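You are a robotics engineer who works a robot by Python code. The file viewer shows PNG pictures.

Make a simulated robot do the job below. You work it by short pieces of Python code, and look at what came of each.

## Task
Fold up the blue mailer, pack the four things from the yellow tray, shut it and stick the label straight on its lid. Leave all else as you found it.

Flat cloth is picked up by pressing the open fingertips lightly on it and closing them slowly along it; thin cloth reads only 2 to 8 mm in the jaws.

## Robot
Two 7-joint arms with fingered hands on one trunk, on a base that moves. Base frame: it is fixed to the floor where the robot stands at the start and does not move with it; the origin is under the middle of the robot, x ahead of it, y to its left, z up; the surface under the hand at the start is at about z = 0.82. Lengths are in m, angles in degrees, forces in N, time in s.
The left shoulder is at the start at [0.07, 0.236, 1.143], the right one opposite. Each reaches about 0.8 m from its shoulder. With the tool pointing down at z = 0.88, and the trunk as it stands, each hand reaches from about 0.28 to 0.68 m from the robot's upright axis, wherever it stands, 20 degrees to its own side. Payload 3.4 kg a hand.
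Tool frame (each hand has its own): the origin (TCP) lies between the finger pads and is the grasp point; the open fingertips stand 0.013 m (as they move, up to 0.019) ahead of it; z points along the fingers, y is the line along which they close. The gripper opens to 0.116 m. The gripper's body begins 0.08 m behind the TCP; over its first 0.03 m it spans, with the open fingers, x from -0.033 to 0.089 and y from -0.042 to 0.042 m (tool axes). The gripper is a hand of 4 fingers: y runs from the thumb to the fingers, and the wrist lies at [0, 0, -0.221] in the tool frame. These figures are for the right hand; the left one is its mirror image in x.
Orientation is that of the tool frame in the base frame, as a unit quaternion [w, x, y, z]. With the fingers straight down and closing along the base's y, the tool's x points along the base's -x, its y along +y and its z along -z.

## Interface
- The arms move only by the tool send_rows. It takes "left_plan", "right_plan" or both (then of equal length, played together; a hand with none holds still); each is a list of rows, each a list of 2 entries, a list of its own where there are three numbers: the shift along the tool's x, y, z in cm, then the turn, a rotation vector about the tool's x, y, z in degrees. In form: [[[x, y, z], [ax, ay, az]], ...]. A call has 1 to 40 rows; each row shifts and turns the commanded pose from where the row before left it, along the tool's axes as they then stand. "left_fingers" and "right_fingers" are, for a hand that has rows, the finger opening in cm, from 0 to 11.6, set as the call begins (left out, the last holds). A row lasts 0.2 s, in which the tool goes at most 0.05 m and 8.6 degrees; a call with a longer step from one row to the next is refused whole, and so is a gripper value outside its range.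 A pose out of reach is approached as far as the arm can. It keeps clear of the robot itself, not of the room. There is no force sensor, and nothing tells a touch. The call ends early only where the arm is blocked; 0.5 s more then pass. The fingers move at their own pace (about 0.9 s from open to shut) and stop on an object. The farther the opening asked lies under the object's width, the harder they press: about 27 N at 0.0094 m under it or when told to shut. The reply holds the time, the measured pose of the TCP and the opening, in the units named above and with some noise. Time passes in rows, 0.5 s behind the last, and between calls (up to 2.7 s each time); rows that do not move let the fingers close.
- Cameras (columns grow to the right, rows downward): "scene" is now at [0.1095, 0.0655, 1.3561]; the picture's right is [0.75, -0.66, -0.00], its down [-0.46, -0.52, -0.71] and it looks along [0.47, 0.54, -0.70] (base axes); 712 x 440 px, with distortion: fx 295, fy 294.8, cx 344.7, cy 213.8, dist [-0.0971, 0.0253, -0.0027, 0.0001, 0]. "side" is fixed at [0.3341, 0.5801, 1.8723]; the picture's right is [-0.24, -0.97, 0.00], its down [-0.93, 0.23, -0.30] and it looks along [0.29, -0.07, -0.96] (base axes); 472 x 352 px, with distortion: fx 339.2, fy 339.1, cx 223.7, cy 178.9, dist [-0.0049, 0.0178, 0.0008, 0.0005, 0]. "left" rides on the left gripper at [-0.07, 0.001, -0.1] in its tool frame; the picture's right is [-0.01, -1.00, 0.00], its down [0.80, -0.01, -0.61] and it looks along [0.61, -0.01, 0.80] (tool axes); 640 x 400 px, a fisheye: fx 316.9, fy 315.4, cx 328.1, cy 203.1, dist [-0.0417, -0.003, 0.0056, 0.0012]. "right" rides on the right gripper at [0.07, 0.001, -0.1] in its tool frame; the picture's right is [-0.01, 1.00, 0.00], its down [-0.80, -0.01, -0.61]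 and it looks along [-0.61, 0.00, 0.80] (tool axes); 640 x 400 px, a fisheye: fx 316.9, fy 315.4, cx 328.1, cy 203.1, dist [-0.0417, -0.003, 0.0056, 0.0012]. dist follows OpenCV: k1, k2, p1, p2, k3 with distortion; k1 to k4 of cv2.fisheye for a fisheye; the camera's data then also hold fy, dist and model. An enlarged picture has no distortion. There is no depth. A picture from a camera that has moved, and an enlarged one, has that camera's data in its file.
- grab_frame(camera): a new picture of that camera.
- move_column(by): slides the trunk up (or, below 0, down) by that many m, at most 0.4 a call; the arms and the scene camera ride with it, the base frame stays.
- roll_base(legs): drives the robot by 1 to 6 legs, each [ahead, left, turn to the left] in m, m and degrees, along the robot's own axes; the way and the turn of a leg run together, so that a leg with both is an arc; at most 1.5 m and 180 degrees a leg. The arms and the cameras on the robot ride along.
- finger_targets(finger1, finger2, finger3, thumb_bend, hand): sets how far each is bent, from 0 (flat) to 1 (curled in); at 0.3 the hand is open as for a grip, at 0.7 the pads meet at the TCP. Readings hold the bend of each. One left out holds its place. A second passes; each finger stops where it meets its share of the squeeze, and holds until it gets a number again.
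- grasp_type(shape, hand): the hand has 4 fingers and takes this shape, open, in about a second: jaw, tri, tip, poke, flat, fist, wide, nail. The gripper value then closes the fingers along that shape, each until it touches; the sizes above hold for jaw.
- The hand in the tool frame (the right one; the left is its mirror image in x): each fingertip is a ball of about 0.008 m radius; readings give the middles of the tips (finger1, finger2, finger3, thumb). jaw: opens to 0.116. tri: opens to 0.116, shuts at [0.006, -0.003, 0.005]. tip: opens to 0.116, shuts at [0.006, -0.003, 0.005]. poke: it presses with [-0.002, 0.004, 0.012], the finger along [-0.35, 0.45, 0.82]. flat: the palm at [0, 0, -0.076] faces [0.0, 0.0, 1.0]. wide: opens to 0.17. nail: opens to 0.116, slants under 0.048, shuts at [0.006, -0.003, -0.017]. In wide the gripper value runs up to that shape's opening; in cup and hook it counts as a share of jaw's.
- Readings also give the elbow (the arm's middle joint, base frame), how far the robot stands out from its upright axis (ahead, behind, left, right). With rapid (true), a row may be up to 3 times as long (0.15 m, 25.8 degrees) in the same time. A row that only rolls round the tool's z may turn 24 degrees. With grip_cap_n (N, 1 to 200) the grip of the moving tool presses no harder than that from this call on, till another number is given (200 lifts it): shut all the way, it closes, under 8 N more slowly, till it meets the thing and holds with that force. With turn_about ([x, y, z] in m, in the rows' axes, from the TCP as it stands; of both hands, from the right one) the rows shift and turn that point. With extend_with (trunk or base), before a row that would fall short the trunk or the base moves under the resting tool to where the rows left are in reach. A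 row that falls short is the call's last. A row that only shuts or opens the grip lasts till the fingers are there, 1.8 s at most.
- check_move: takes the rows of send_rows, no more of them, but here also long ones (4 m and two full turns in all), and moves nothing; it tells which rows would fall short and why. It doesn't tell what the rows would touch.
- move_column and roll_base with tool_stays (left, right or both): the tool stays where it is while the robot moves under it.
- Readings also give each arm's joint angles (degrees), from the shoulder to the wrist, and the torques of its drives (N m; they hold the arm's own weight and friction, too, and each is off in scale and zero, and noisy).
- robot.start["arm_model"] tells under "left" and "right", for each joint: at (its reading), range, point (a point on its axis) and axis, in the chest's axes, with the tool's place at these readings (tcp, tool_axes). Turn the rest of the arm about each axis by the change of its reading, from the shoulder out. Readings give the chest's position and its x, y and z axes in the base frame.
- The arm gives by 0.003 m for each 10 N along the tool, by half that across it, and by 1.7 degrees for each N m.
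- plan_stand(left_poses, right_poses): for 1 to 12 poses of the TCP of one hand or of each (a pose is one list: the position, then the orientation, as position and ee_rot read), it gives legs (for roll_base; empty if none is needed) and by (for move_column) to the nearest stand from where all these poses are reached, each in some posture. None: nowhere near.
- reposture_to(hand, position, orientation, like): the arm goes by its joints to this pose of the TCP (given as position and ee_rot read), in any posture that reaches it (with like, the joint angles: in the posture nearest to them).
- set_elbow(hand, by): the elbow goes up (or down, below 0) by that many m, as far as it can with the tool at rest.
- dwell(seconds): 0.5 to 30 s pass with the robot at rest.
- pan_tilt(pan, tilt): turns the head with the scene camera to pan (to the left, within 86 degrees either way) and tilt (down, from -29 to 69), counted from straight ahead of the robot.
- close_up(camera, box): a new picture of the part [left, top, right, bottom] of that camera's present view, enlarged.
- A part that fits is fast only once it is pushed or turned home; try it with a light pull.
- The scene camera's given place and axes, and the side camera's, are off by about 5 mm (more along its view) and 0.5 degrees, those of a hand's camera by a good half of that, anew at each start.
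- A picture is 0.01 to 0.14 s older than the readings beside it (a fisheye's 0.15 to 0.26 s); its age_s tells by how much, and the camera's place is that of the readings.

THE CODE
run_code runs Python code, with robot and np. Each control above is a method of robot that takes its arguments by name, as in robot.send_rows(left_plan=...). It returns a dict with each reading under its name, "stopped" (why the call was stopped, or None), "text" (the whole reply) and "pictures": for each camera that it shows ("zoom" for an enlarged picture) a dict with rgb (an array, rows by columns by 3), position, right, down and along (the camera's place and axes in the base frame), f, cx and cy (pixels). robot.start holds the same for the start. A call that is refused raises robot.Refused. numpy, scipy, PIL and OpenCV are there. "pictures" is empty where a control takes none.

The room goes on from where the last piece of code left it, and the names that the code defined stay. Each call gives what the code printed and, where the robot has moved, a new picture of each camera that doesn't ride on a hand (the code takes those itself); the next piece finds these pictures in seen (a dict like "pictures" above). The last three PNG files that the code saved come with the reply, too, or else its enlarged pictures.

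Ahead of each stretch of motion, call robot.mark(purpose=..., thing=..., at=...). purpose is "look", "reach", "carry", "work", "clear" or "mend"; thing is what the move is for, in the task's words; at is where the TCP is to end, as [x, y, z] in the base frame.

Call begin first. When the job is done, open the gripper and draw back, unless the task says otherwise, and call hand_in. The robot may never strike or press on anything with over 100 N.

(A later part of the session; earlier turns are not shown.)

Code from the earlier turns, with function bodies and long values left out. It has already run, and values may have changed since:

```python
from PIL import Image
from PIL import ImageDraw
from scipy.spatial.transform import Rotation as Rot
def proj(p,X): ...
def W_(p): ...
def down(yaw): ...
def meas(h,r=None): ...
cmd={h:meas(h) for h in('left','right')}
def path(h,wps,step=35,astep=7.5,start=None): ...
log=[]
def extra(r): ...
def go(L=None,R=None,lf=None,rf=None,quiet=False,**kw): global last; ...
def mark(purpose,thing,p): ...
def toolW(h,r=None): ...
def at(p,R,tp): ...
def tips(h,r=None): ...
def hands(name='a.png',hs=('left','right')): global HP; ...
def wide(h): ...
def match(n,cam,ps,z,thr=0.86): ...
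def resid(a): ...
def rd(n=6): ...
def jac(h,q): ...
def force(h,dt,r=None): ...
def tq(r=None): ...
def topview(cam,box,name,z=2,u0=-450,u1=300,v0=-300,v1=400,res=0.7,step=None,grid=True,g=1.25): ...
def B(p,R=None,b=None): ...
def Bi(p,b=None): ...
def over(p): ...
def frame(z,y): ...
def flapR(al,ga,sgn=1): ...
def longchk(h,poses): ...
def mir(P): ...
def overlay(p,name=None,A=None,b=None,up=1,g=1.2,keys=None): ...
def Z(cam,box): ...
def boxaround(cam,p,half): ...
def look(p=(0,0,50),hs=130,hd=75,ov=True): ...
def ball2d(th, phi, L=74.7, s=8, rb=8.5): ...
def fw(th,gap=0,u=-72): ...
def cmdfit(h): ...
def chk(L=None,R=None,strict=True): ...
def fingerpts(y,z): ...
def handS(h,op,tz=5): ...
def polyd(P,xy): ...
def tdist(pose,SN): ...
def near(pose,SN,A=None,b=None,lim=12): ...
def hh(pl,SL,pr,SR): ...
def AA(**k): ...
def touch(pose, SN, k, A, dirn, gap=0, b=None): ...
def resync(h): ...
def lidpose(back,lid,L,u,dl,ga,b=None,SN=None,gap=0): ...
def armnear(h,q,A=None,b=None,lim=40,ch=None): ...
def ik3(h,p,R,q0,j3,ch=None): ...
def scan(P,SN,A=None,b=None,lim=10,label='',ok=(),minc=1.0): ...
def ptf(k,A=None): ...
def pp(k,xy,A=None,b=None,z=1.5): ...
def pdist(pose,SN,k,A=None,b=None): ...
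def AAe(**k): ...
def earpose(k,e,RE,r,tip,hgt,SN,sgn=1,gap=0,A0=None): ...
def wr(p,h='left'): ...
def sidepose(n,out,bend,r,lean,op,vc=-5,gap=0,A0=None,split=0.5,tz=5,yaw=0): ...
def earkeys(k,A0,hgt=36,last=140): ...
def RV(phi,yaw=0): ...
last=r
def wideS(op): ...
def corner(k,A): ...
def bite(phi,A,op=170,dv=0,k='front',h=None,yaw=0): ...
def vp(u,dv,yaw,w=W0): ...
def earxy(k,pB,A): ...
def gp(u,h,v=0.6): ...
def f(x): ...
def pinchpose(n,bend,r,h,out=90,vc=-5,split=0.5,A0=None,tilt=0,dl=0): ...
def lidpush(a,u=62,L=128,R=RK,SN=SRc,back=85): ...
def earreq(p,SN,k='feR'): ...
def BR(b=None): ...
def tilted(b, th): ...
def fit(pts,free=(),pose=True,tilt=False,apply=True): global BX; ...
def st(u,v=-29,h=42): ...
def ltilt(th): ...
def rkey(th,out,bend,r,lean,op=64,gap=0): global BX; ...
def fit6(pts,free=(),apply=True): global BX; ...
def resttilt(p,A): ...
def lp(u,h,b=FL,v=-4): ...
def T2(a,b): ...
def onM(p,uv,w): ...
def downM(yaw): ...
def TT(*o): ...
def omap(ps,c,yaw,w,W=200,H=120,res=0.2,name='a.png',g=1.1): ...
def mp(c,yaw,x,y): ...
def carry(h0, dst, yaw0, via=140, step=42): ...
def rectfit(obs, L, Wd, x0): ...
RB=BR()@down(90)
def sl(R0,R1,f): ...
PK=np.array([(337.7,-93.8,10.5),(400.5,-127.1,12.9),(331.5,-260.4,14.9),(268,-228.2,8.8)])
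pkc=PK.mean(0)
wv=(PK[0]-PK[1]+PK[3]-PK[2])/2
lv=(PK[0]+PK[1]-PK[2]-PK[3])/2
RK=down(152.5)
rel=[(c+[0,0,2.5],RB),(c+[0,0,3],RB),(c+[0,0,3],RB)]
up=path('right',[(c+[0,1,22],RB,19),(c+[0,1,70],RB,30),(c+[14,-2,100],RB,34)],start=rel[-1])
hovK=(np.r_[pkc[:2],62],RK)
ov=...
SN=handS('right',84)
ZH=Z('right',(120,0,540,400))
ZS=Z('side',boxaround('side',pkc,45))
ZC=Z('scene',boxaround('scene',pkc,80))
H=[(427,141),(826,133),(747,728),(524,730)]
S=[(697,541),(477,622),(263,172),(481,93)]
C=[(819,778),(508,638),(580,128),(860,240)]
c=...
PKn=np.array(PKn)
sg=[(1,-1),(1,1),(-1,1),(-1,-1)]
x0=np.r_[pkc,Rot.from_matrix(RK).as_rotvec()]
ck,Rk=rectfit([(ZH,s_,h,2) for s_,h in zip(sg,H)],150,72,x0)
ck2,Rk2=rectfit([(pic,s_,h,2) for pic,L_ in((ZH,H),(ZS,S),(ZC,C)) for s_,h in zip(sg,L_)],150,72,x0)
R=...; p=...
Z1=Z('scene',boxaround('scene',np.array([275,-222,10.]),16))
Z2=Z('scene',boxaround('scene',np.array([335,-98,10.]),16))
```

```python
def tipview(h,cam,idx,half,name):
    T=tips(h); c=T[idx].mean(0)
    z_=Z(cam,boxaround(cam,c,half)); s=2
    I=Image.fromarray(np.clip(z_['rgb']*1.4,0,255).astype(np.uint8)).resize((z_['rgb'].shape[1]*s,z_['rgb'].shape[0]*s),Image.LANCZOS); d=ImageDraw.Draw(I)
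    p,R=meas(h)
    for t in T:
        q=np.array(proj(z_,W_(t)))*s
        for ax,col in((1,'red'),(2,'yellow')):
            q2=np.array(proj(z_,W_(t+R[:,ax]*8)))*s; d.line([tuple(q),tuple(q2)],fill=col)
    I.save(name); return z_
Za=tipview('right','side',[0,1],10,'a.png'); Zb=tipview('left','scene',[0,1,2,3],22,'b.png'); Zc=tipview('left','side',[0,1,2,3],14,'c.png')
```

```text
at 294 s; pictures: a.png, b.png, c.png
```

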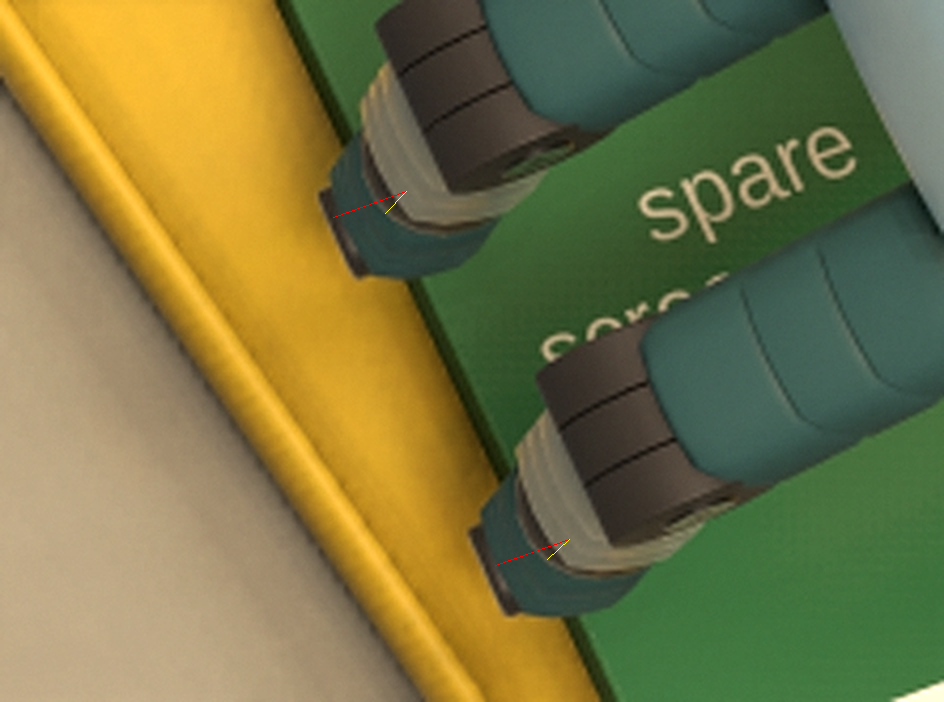

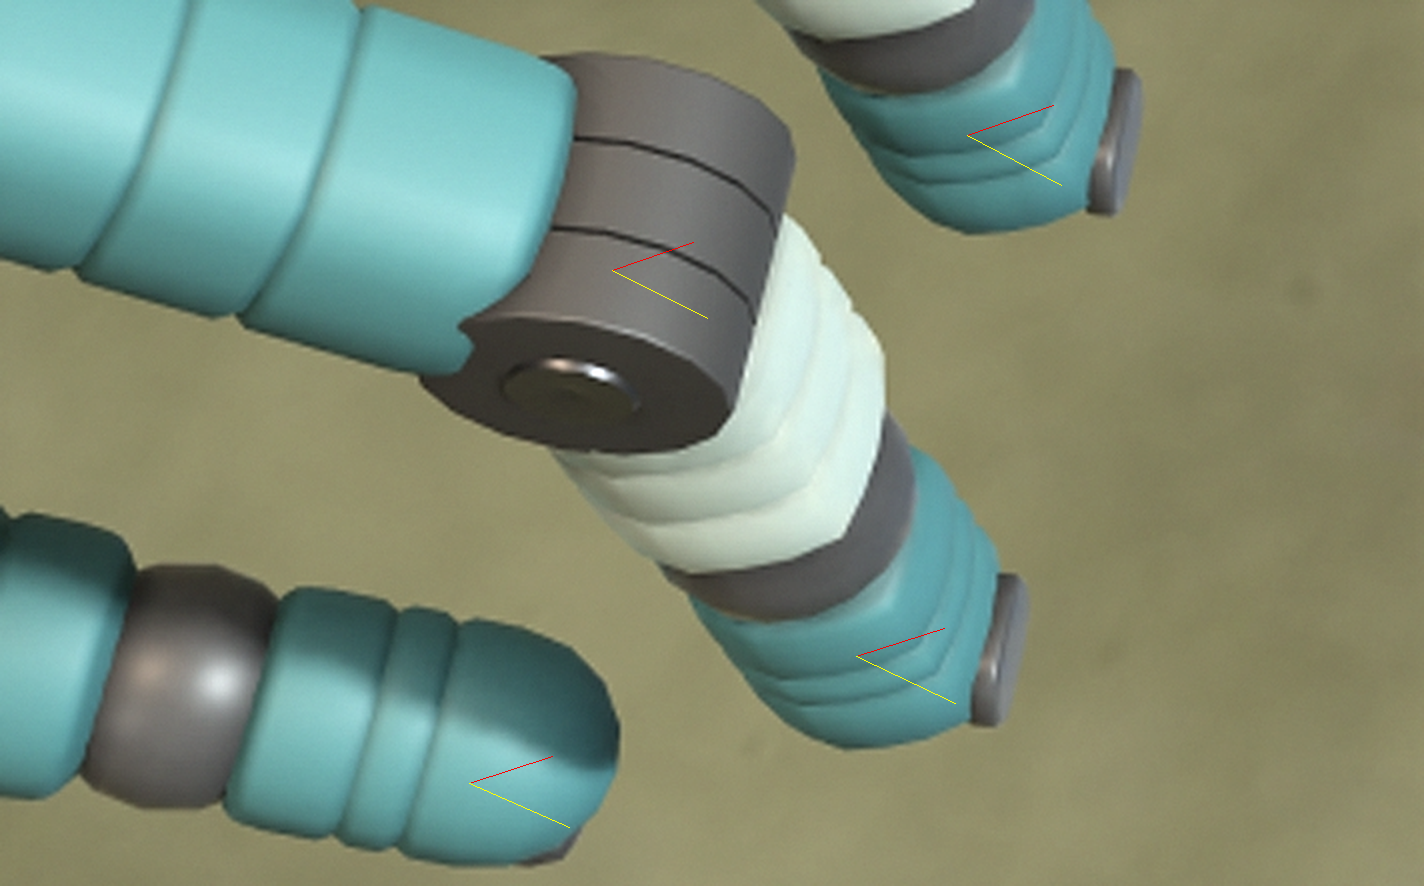

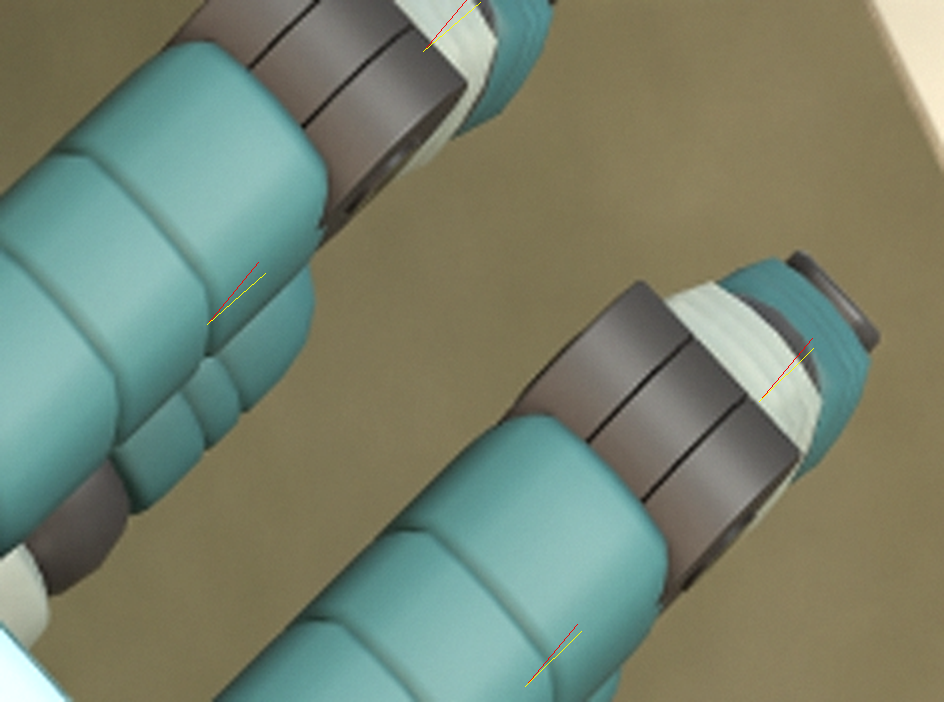

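```python
RK=down(153.2); ex=RK[:,0]; ey=RK[:,1]
kc=np.r_[(0.5*(ck+ck2))[:2],0]
off=np.array([1.0,0.8,0])   # present arm offset
gk=kc-37*ex-1.0*ey-off*0.7
print(gk)
P=path('right',[(gk+[0,0,44]+8*ex,RK,30),(gk+[0,0,26.5],RK,14)])
chk(R=P)
mark('reach','green pack',gk+[0,0,20])
go(R=P+[P[-1]],rf=79)
t0=tq()
ZH=Z('right',(190,60,470,340))
Image.fromarray(ZH['rgb']).resize((1280,1280),Image.LANCZOS).save('a.png')
ZC=Z('scene',boxaround('scene',gk+[0,0,10],40))
Image.fromarray(ZC['rgb']).resize((ZC['rgb'].shape[1]*2,ZC['rgb'].shape[0]*2),Image.LANCZOS).save('c.png')
```

```text
[ 350.891  -145.7779    0.    ]
4 rows: every row is in reach
  >> right joints allow a turn about the tool's z of: [210.0, -120.0]
left at [-335.3  -70.7  149.5] err [ 0.2  0.4 -1.7] ang 0.0 open 20.9 q [21.0, 81.7, -34.8, 124.3, 100.8, -65.6, -57.3] tq [6.37, 5.74, 6.2, 1.71, 0.21, 0.26, -0.09]
right at [ 351.7 -144.    27.9] err [0.8 1.8 1.4] ang 0.3 open 79.9 q [49.0, 98.8, -88.0, 113.7, 78.3, -52.2, -44.5] tq [2.62, 6.06, 4.08, 0.06, 0.17, 0.07, 0.03]
at 295 s; pictures: scene, side, a.png, c.png
```

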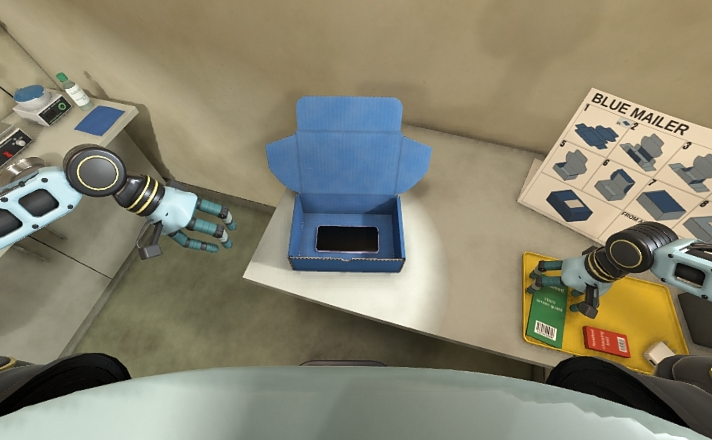

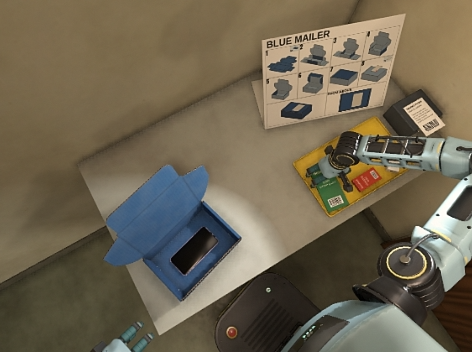

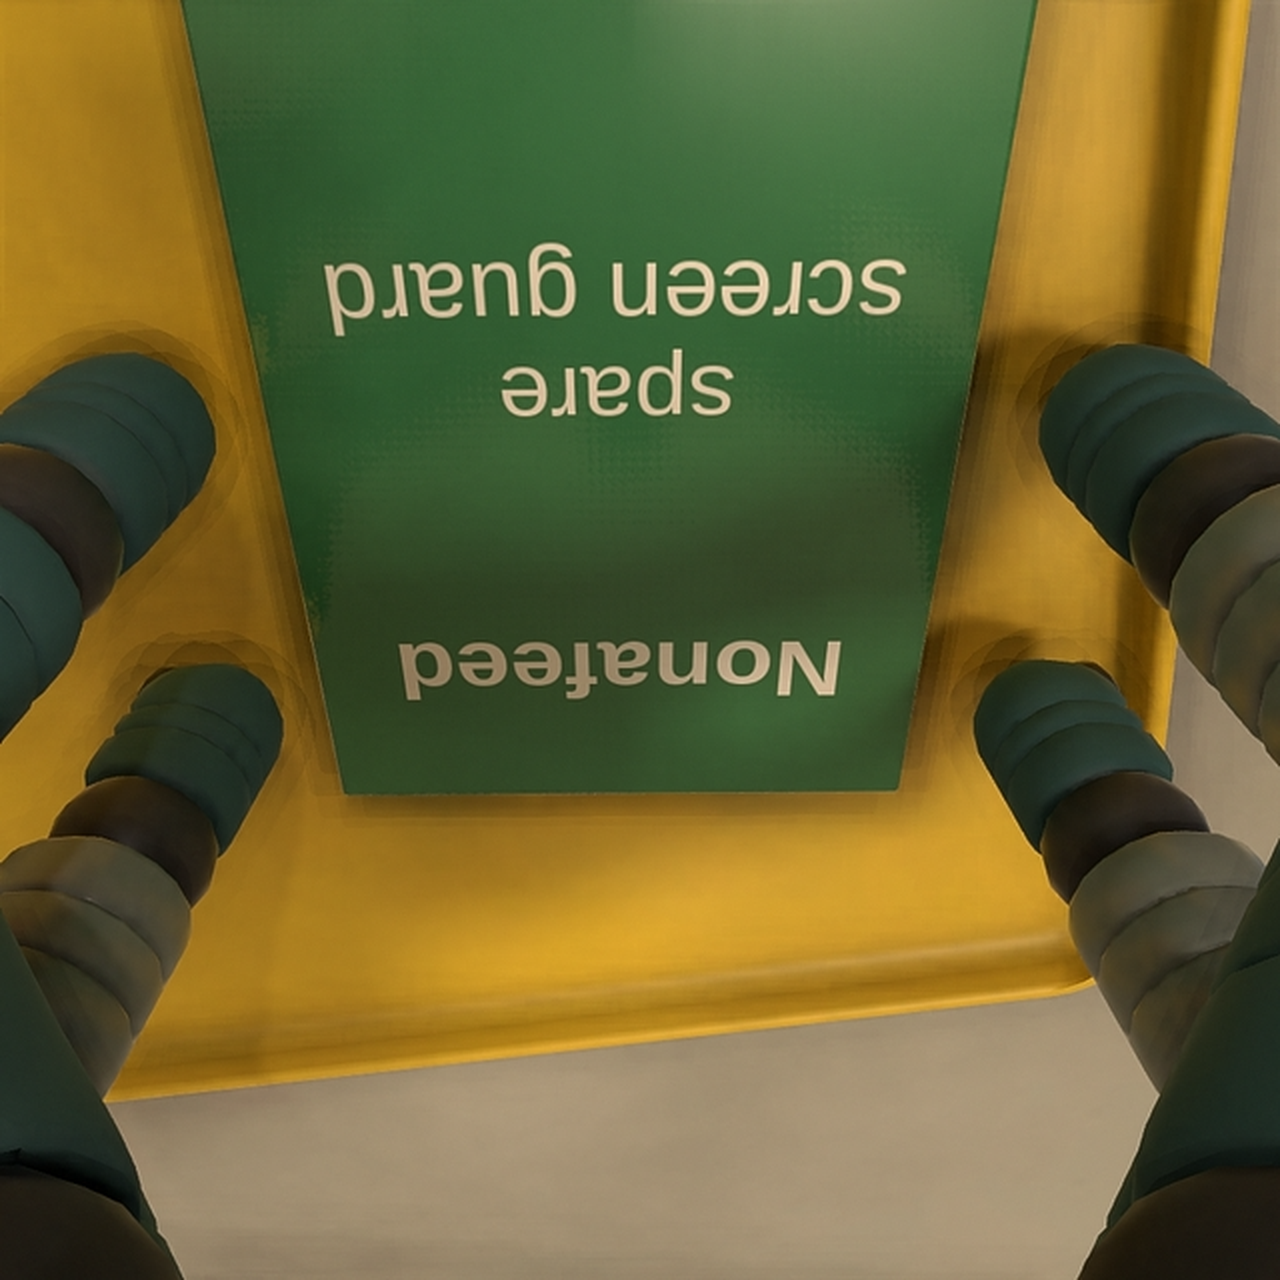

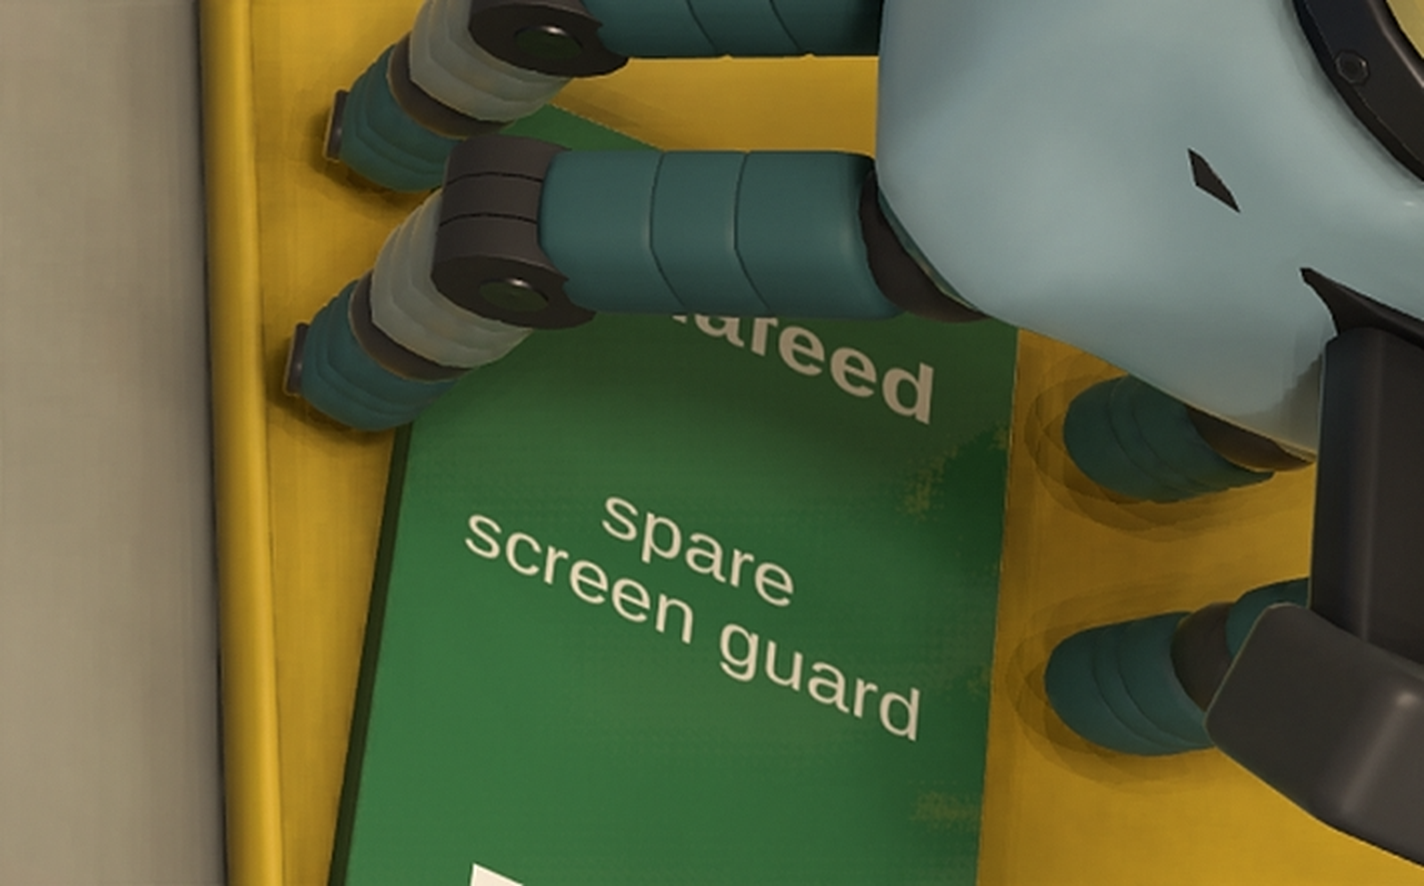

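```python
gk=gk-2.0*ey
go(R=[(gk+[0,0,21.5],RK),(gk+[0,0,17.5],RK),(gk+[0,0,17.5],RK)])
print(force('right',tq()['right']-t0['right']), np.round(np.array(last['right_fingertips'])*1000,1))
ZH=Z('right',(190,60,470,340))
Image.fromarray(ZH['rgb']).resize((1280,1280),Image.LANCZOS).save('a.png')
ZC=Z('scene',boxaround('scene',gk+[0,0,10],40))
Image.fromarray(ZC['rgb']).resize((ZC['rgb'].shape[1]*2,ZC['rgb'].shape[0]*2),Image.LANCZOS).save('c.png')
```

```text
>> right joints allow a turn about the tool's z of: [210.0, -120.0]
left at [-335.8  -71.2  149.6] err [-0.4 -0.1 -1.6] ang 0.2 open 20.9 q [21.0, 81.6, -34.8, 124.3, 100.8, -65.6, -57.3] tq [5.73, 5.62, 6.22, 1.18, 0.18, 0.24, -0.1]
right at [ 351.4 -146.7   19.9] err [-1.2 -0.1  2.4] ang 0.4 open 79.8 q [48.3, 98.1, -88.5, 112.7, 77.9, -51.0, -44.6] tq [1.65, 4.85, 2.99, -0.66, 0.43, -0.11, -0.01]
[0.4 0.8 3.7] [[ 19.3  47.    4.6]
 [-18.9  46.7   5.2]
 [-18.4 -48.    4.3]
 [ 18.1 -46.9   4.5]]
at 296 s; pictures: scene, side, a.png, c.png
```

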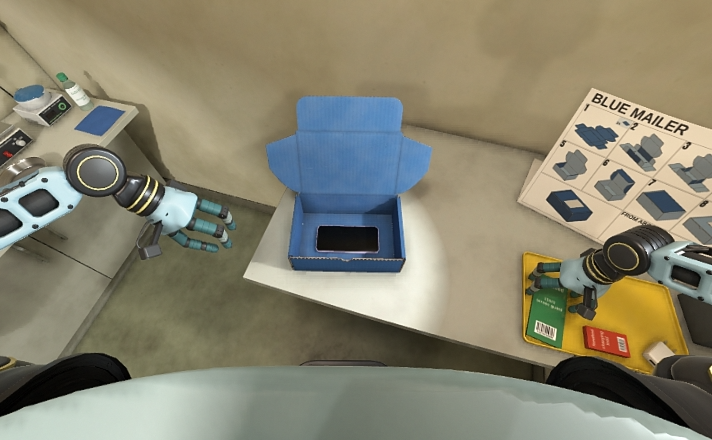

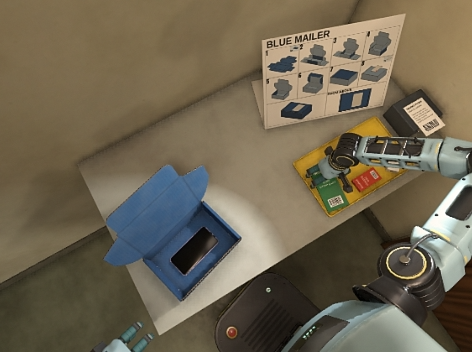

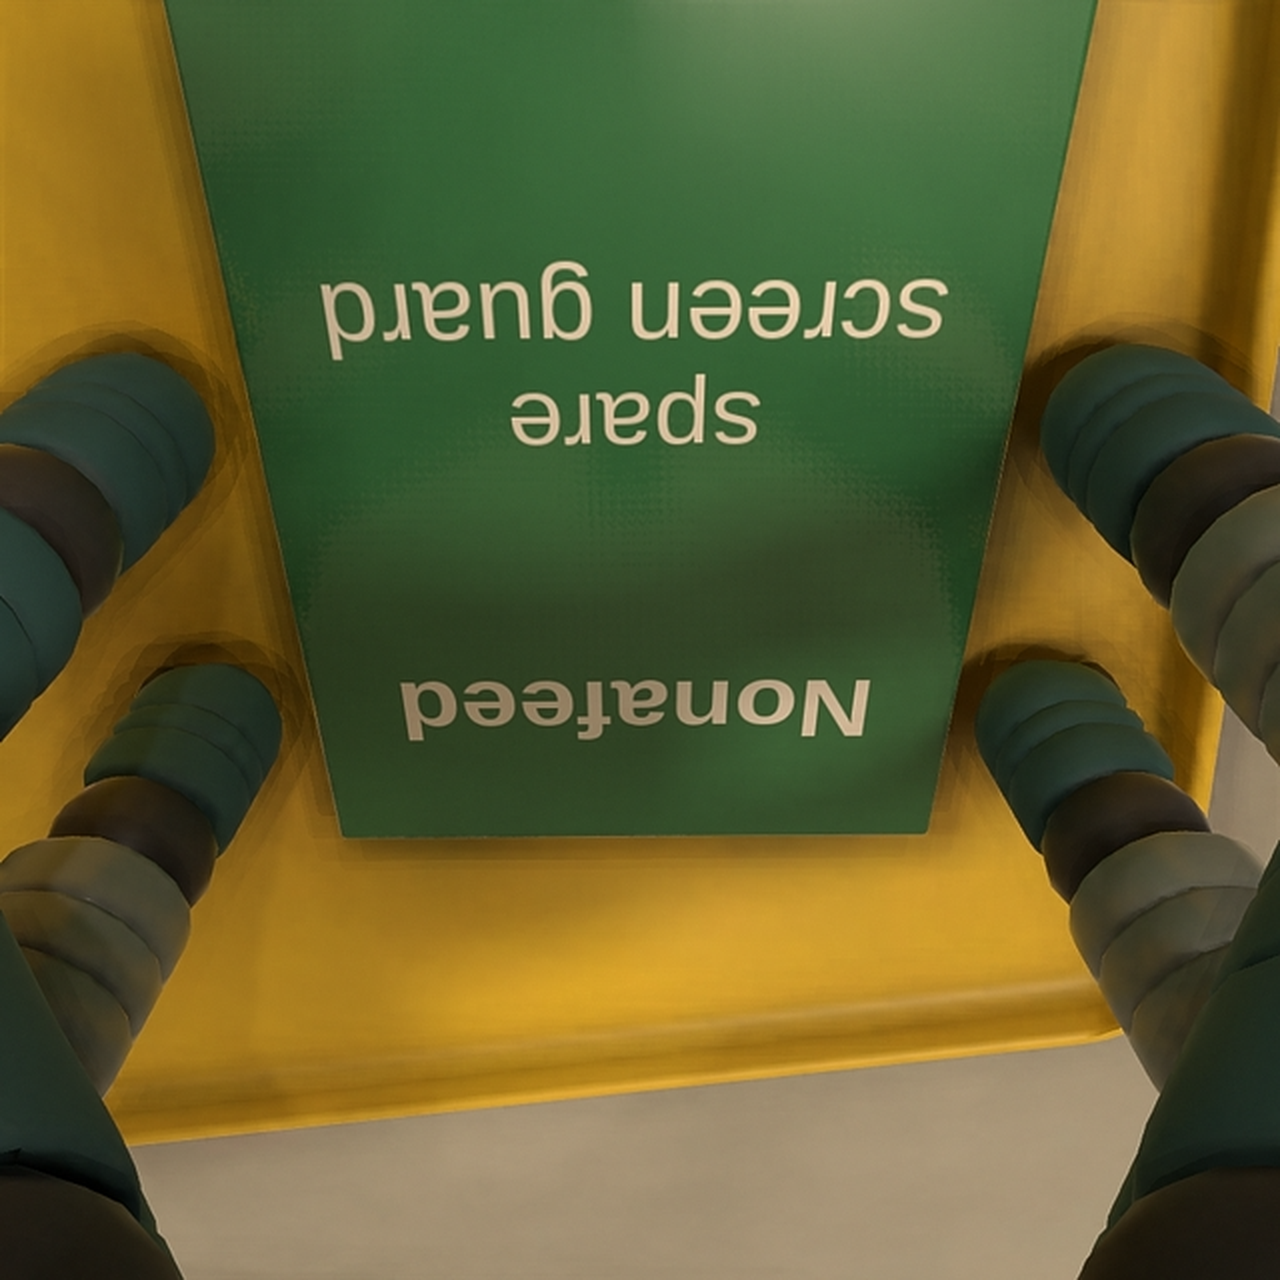

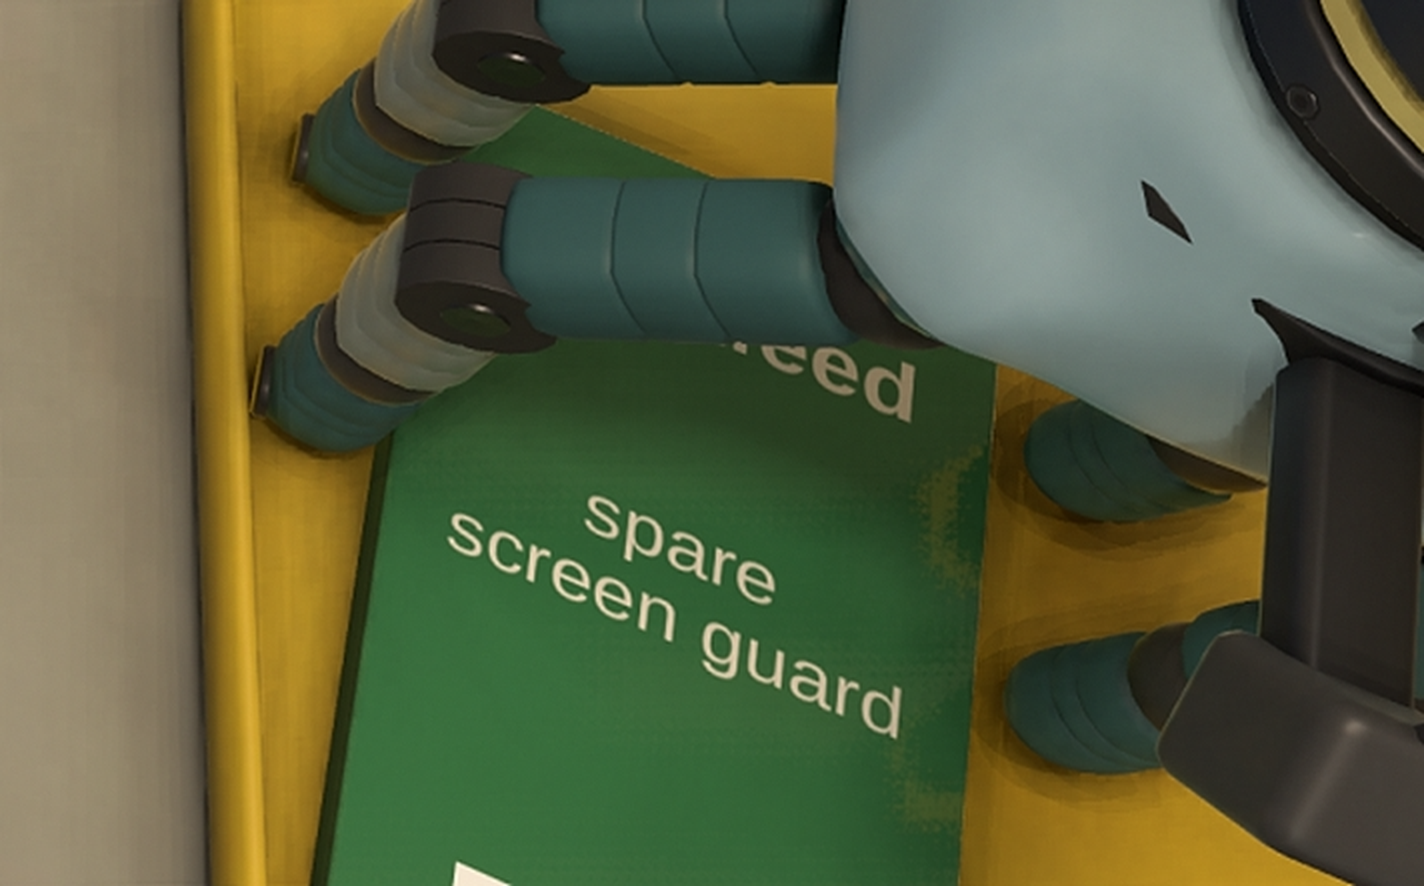

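```python
mark('reach','green pack',gk+[0,0,18])
go(R=[(gk+[0,0,16.5],RK)],quiet=True)
go(R=[cmd['right']],rf=0,grip_cap_n=6)
print(force('right',tq()['right']-t0['right']), np.round(np.array(last['right_fingertips'])*1000,1))
ZH=Z('right',(190,60,470,340))
Image.fromarray(ZH['rgb']).resize((1280,1280),Image.LANCZOS).save('a.png')
ZC=Z('scene',boxaround('scene',gk+[0,0,10],40))
Image.fromarray(ZC['rgb']).resize((ZC['rgb'].shape[1]*2,ZC['rgb'].shape[0]*2),Image.LANCZOS).save('c.png')
```

```text
>> right joints allow a turn about the tool's z of: [210.0, -120.0]
  >> right joints allow a turn about the tool's z of: [210.0, -120.0]
left at [-336.   -71.1  149.4] err [-0.6  0.  -1.8] ang 0.0 open 20.9 q [21.1, 81.5, -34.8, 124.2, 100.8, -65.7, -57.3] tq [6.42, 6.12, 6.47, 1.49, 0.22, 0.21, -0.1]
right at [ 351.5 -146.7   19.4] err [-1.2  0.   2.9] ang 0.3 open 67.6 q [48.3, 97.9, -88.5, 112.6, 77.8, -51.1, -44.5] tq [1.95, 4.86, 3.0, -0.04, 0.29, 0.07, 0.01]
[0.5 0.1 4.2] [[ 18.2  43.6   3.7]
 [-18.9  43.9   4. ]
 [-18.6 -43.3   4. ]
 [ 18.4 -42.2   4.1]]
at 297 s; pictures: scene, side, a.png, c.png
```

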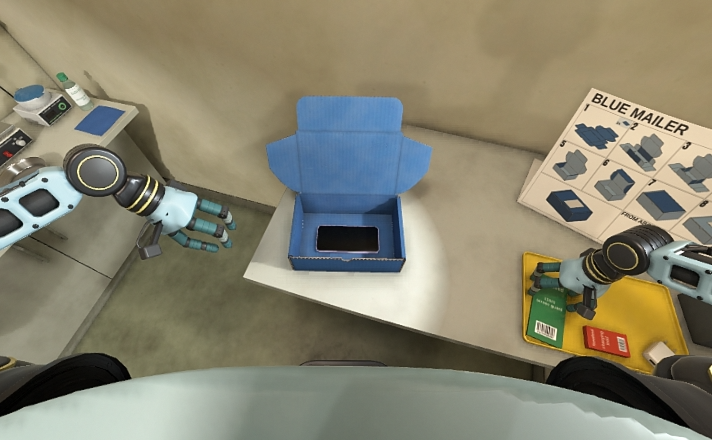

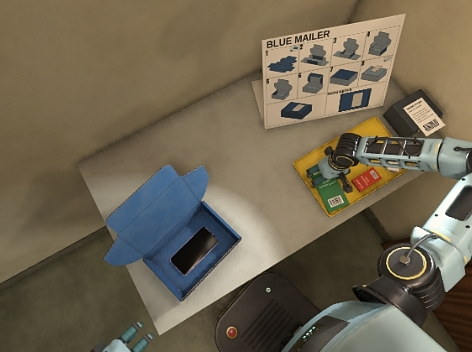

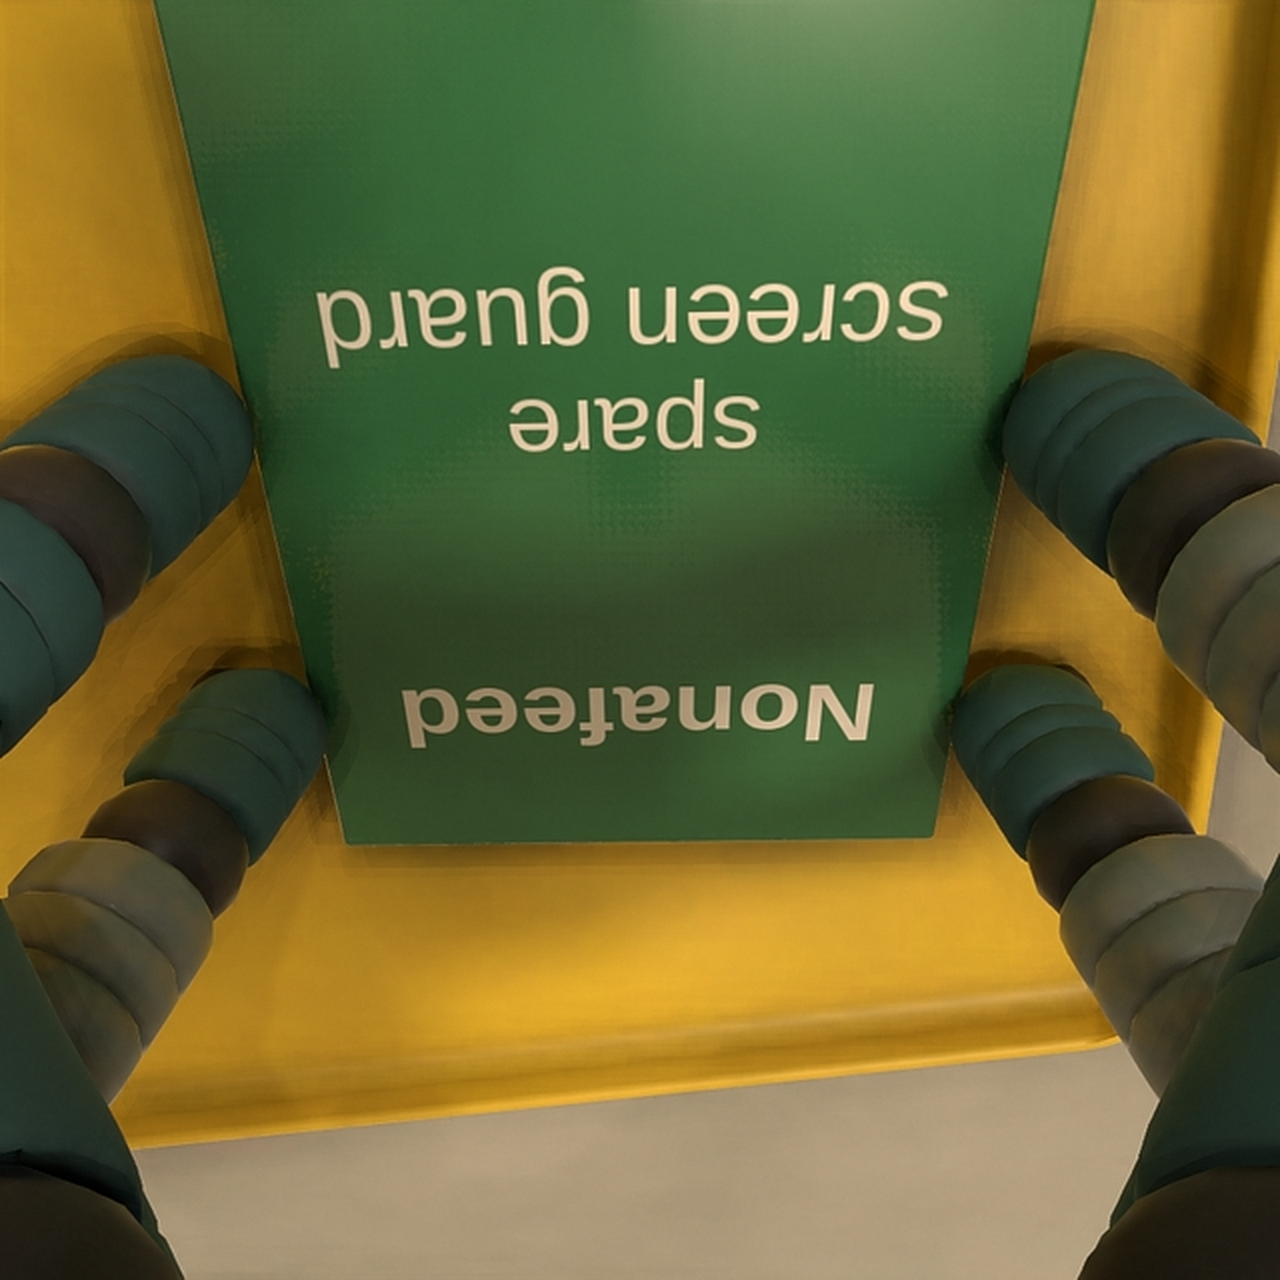

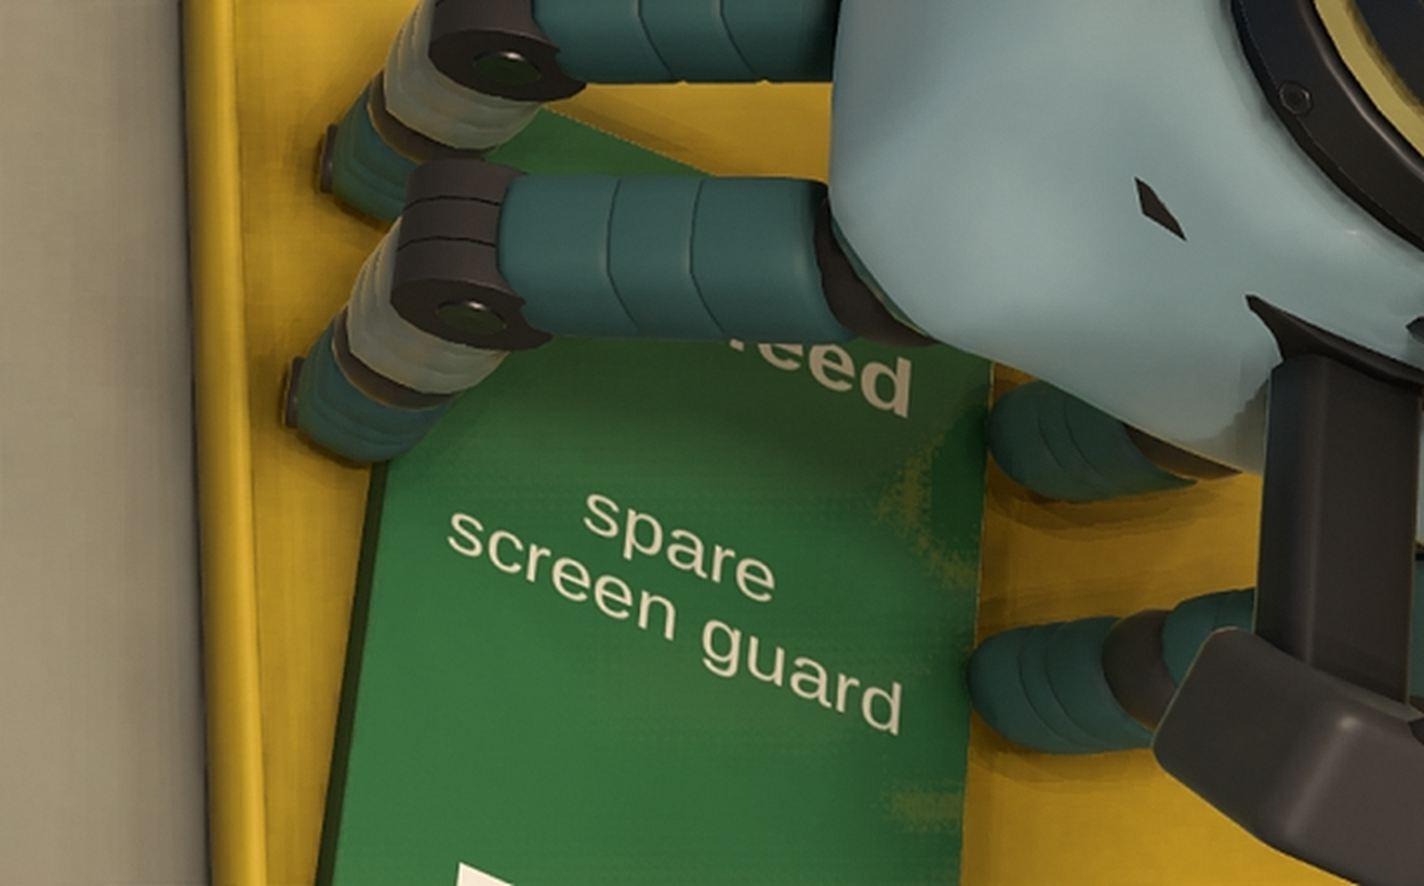

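```python
Z0=ZH
mark('carry','green pack',B((37,1,28)))
go(R=[(gk+[0,0,22],RK),(gk+[0,0,29],RK),(gk+[0,0,36],RK)])
print(np.round(np.array(last['right_fingertips'])*1000,1))
ZH=Z('right',(190,60,470,340))
Image.fromarray(ZH['rgb']).resize((1280,1280),Image.LANCZOS).save('a.png')
ZC=Z('scene',boxaround('scene',gk+[-10,-25,15],65))
Image.fromarray(ZC['rgb']).resize((ZC['rgb'].shape[1]*2,ZC['rgb'].shape[0]*2),Image.LANCZOS).save('c.png')
```

```text
>> right joints allow a turn about the tool's z of: [210.0, -120.0]
left at [-335.4  -70.9  149.6] err [-0.   0.1 -1.6] ang 0.0 open 20.9 q [21.0, 81.6, -34.7, 124.3, 100.8, -65.6, -57.3] tq [6.09, 5.71, 6.3, 1.1, 0.2, 0.24, -0.09]
right at [ 353.5 -146.9   37.1] err [ 0.8 -0.2  1.1] ang 0.2 open 34.9 q [49.1, 100.4, -86.9, 114.8, 79.2, -53.1, -45.3] tq [3.14, 6.47, 4.43, -0.42, 0.29, -0.11, -0.02]
[[ 19.4  24.4   5. ]
 [-19.1  24.7   4.2]
 [-18.7 -24.6   4.2]
 [ 18.1 -25.8   4.9]]
at 300 s; pictures: scene, side, a.png, c.png
```

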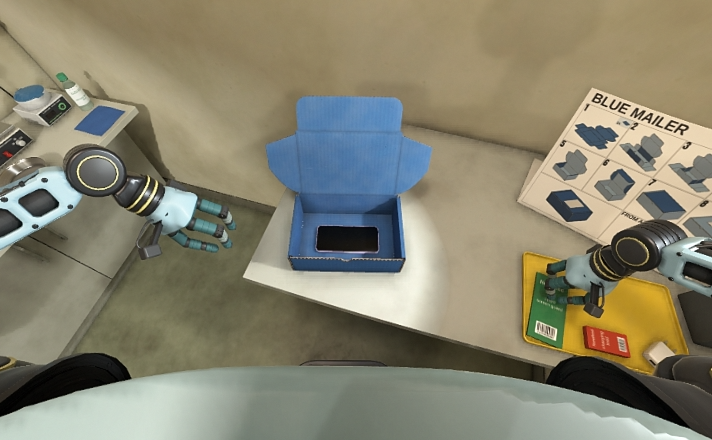

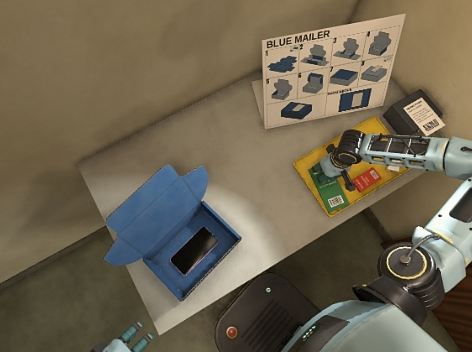

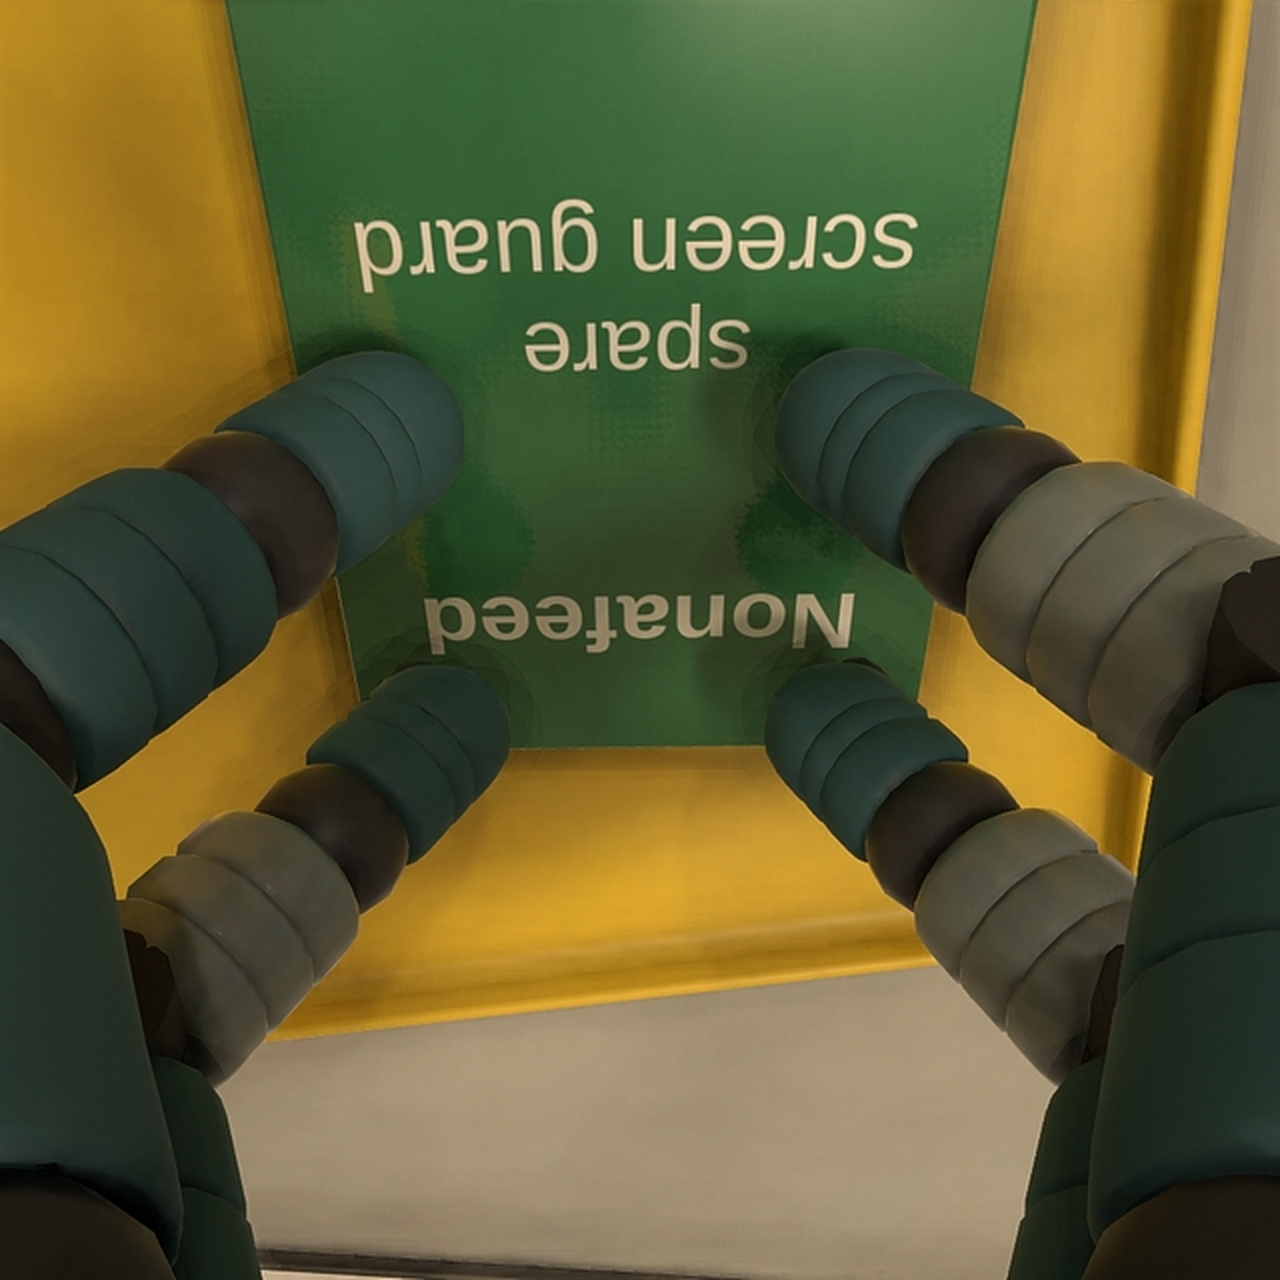

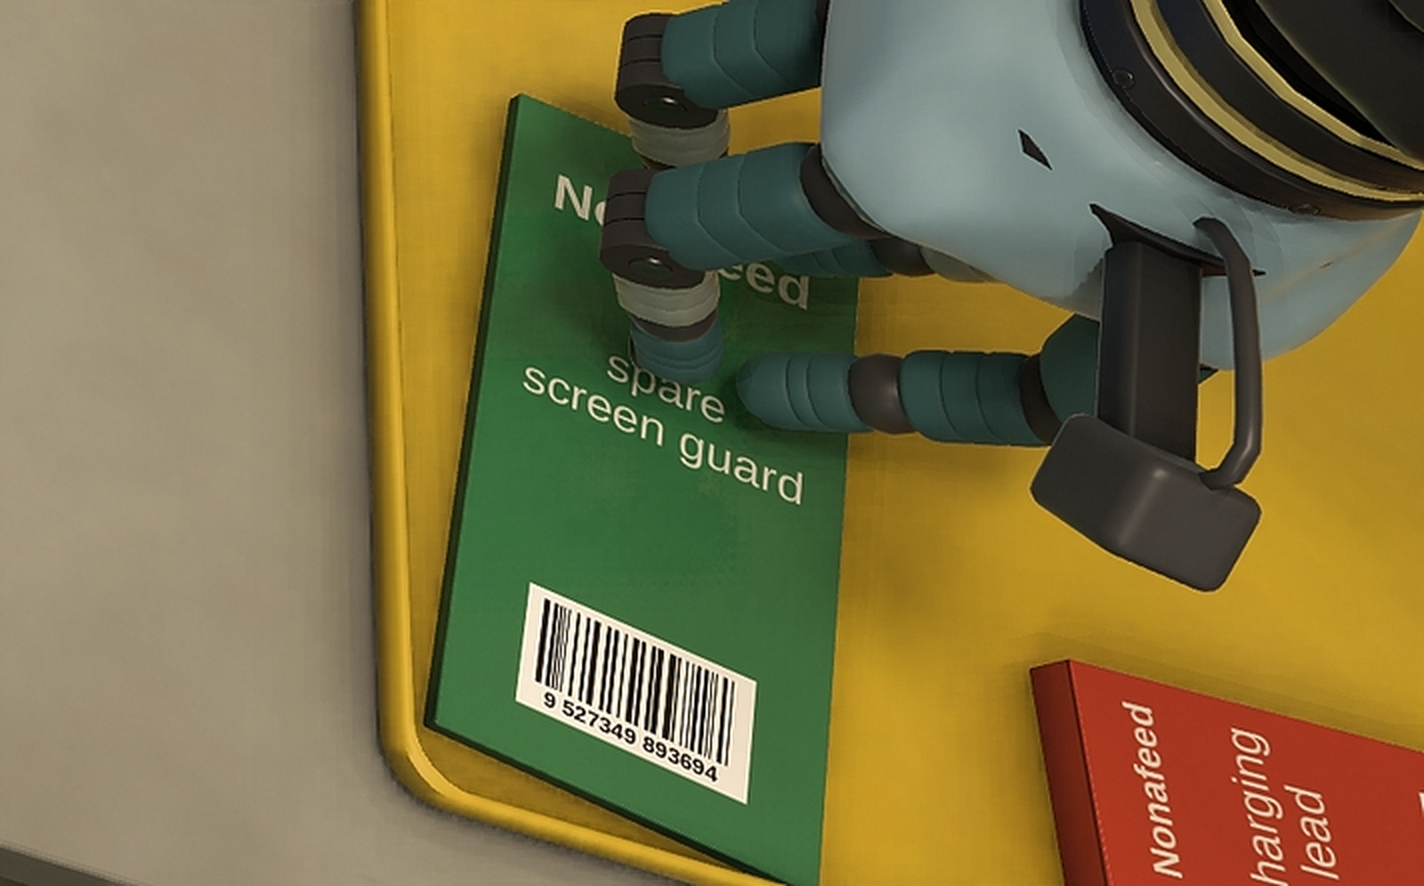

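```python
ZF=Z('right',(290,130,380,230))
print(ZF['rgb'].shape)
Image.fromarray(np.clip(ZF['rgb']*1.8,0,255).astype(np.uint8)).resize((ZF['rgb'].shape[1]*2,ZF['rgb'].shape[0]*2),Image.LANCZOS).save('a.png')
I=Image.fromarray(np.clip(Z0['rgb']*1.8,0,255).astype(np.uint8)).crop((440,150,640,470)).resize((800,1280),Image.LANCZOS); I.save('b.png')
r=robot.grab_frame(camera='scene'); print(r.get('right_opening'), r.get('time_s'), [k for k in r])
```

```text
(640, 640, 3)
None None ['stopped', 'text', 'taken', 'pictures']
at 300 s; pictures: a.png, b.png
```

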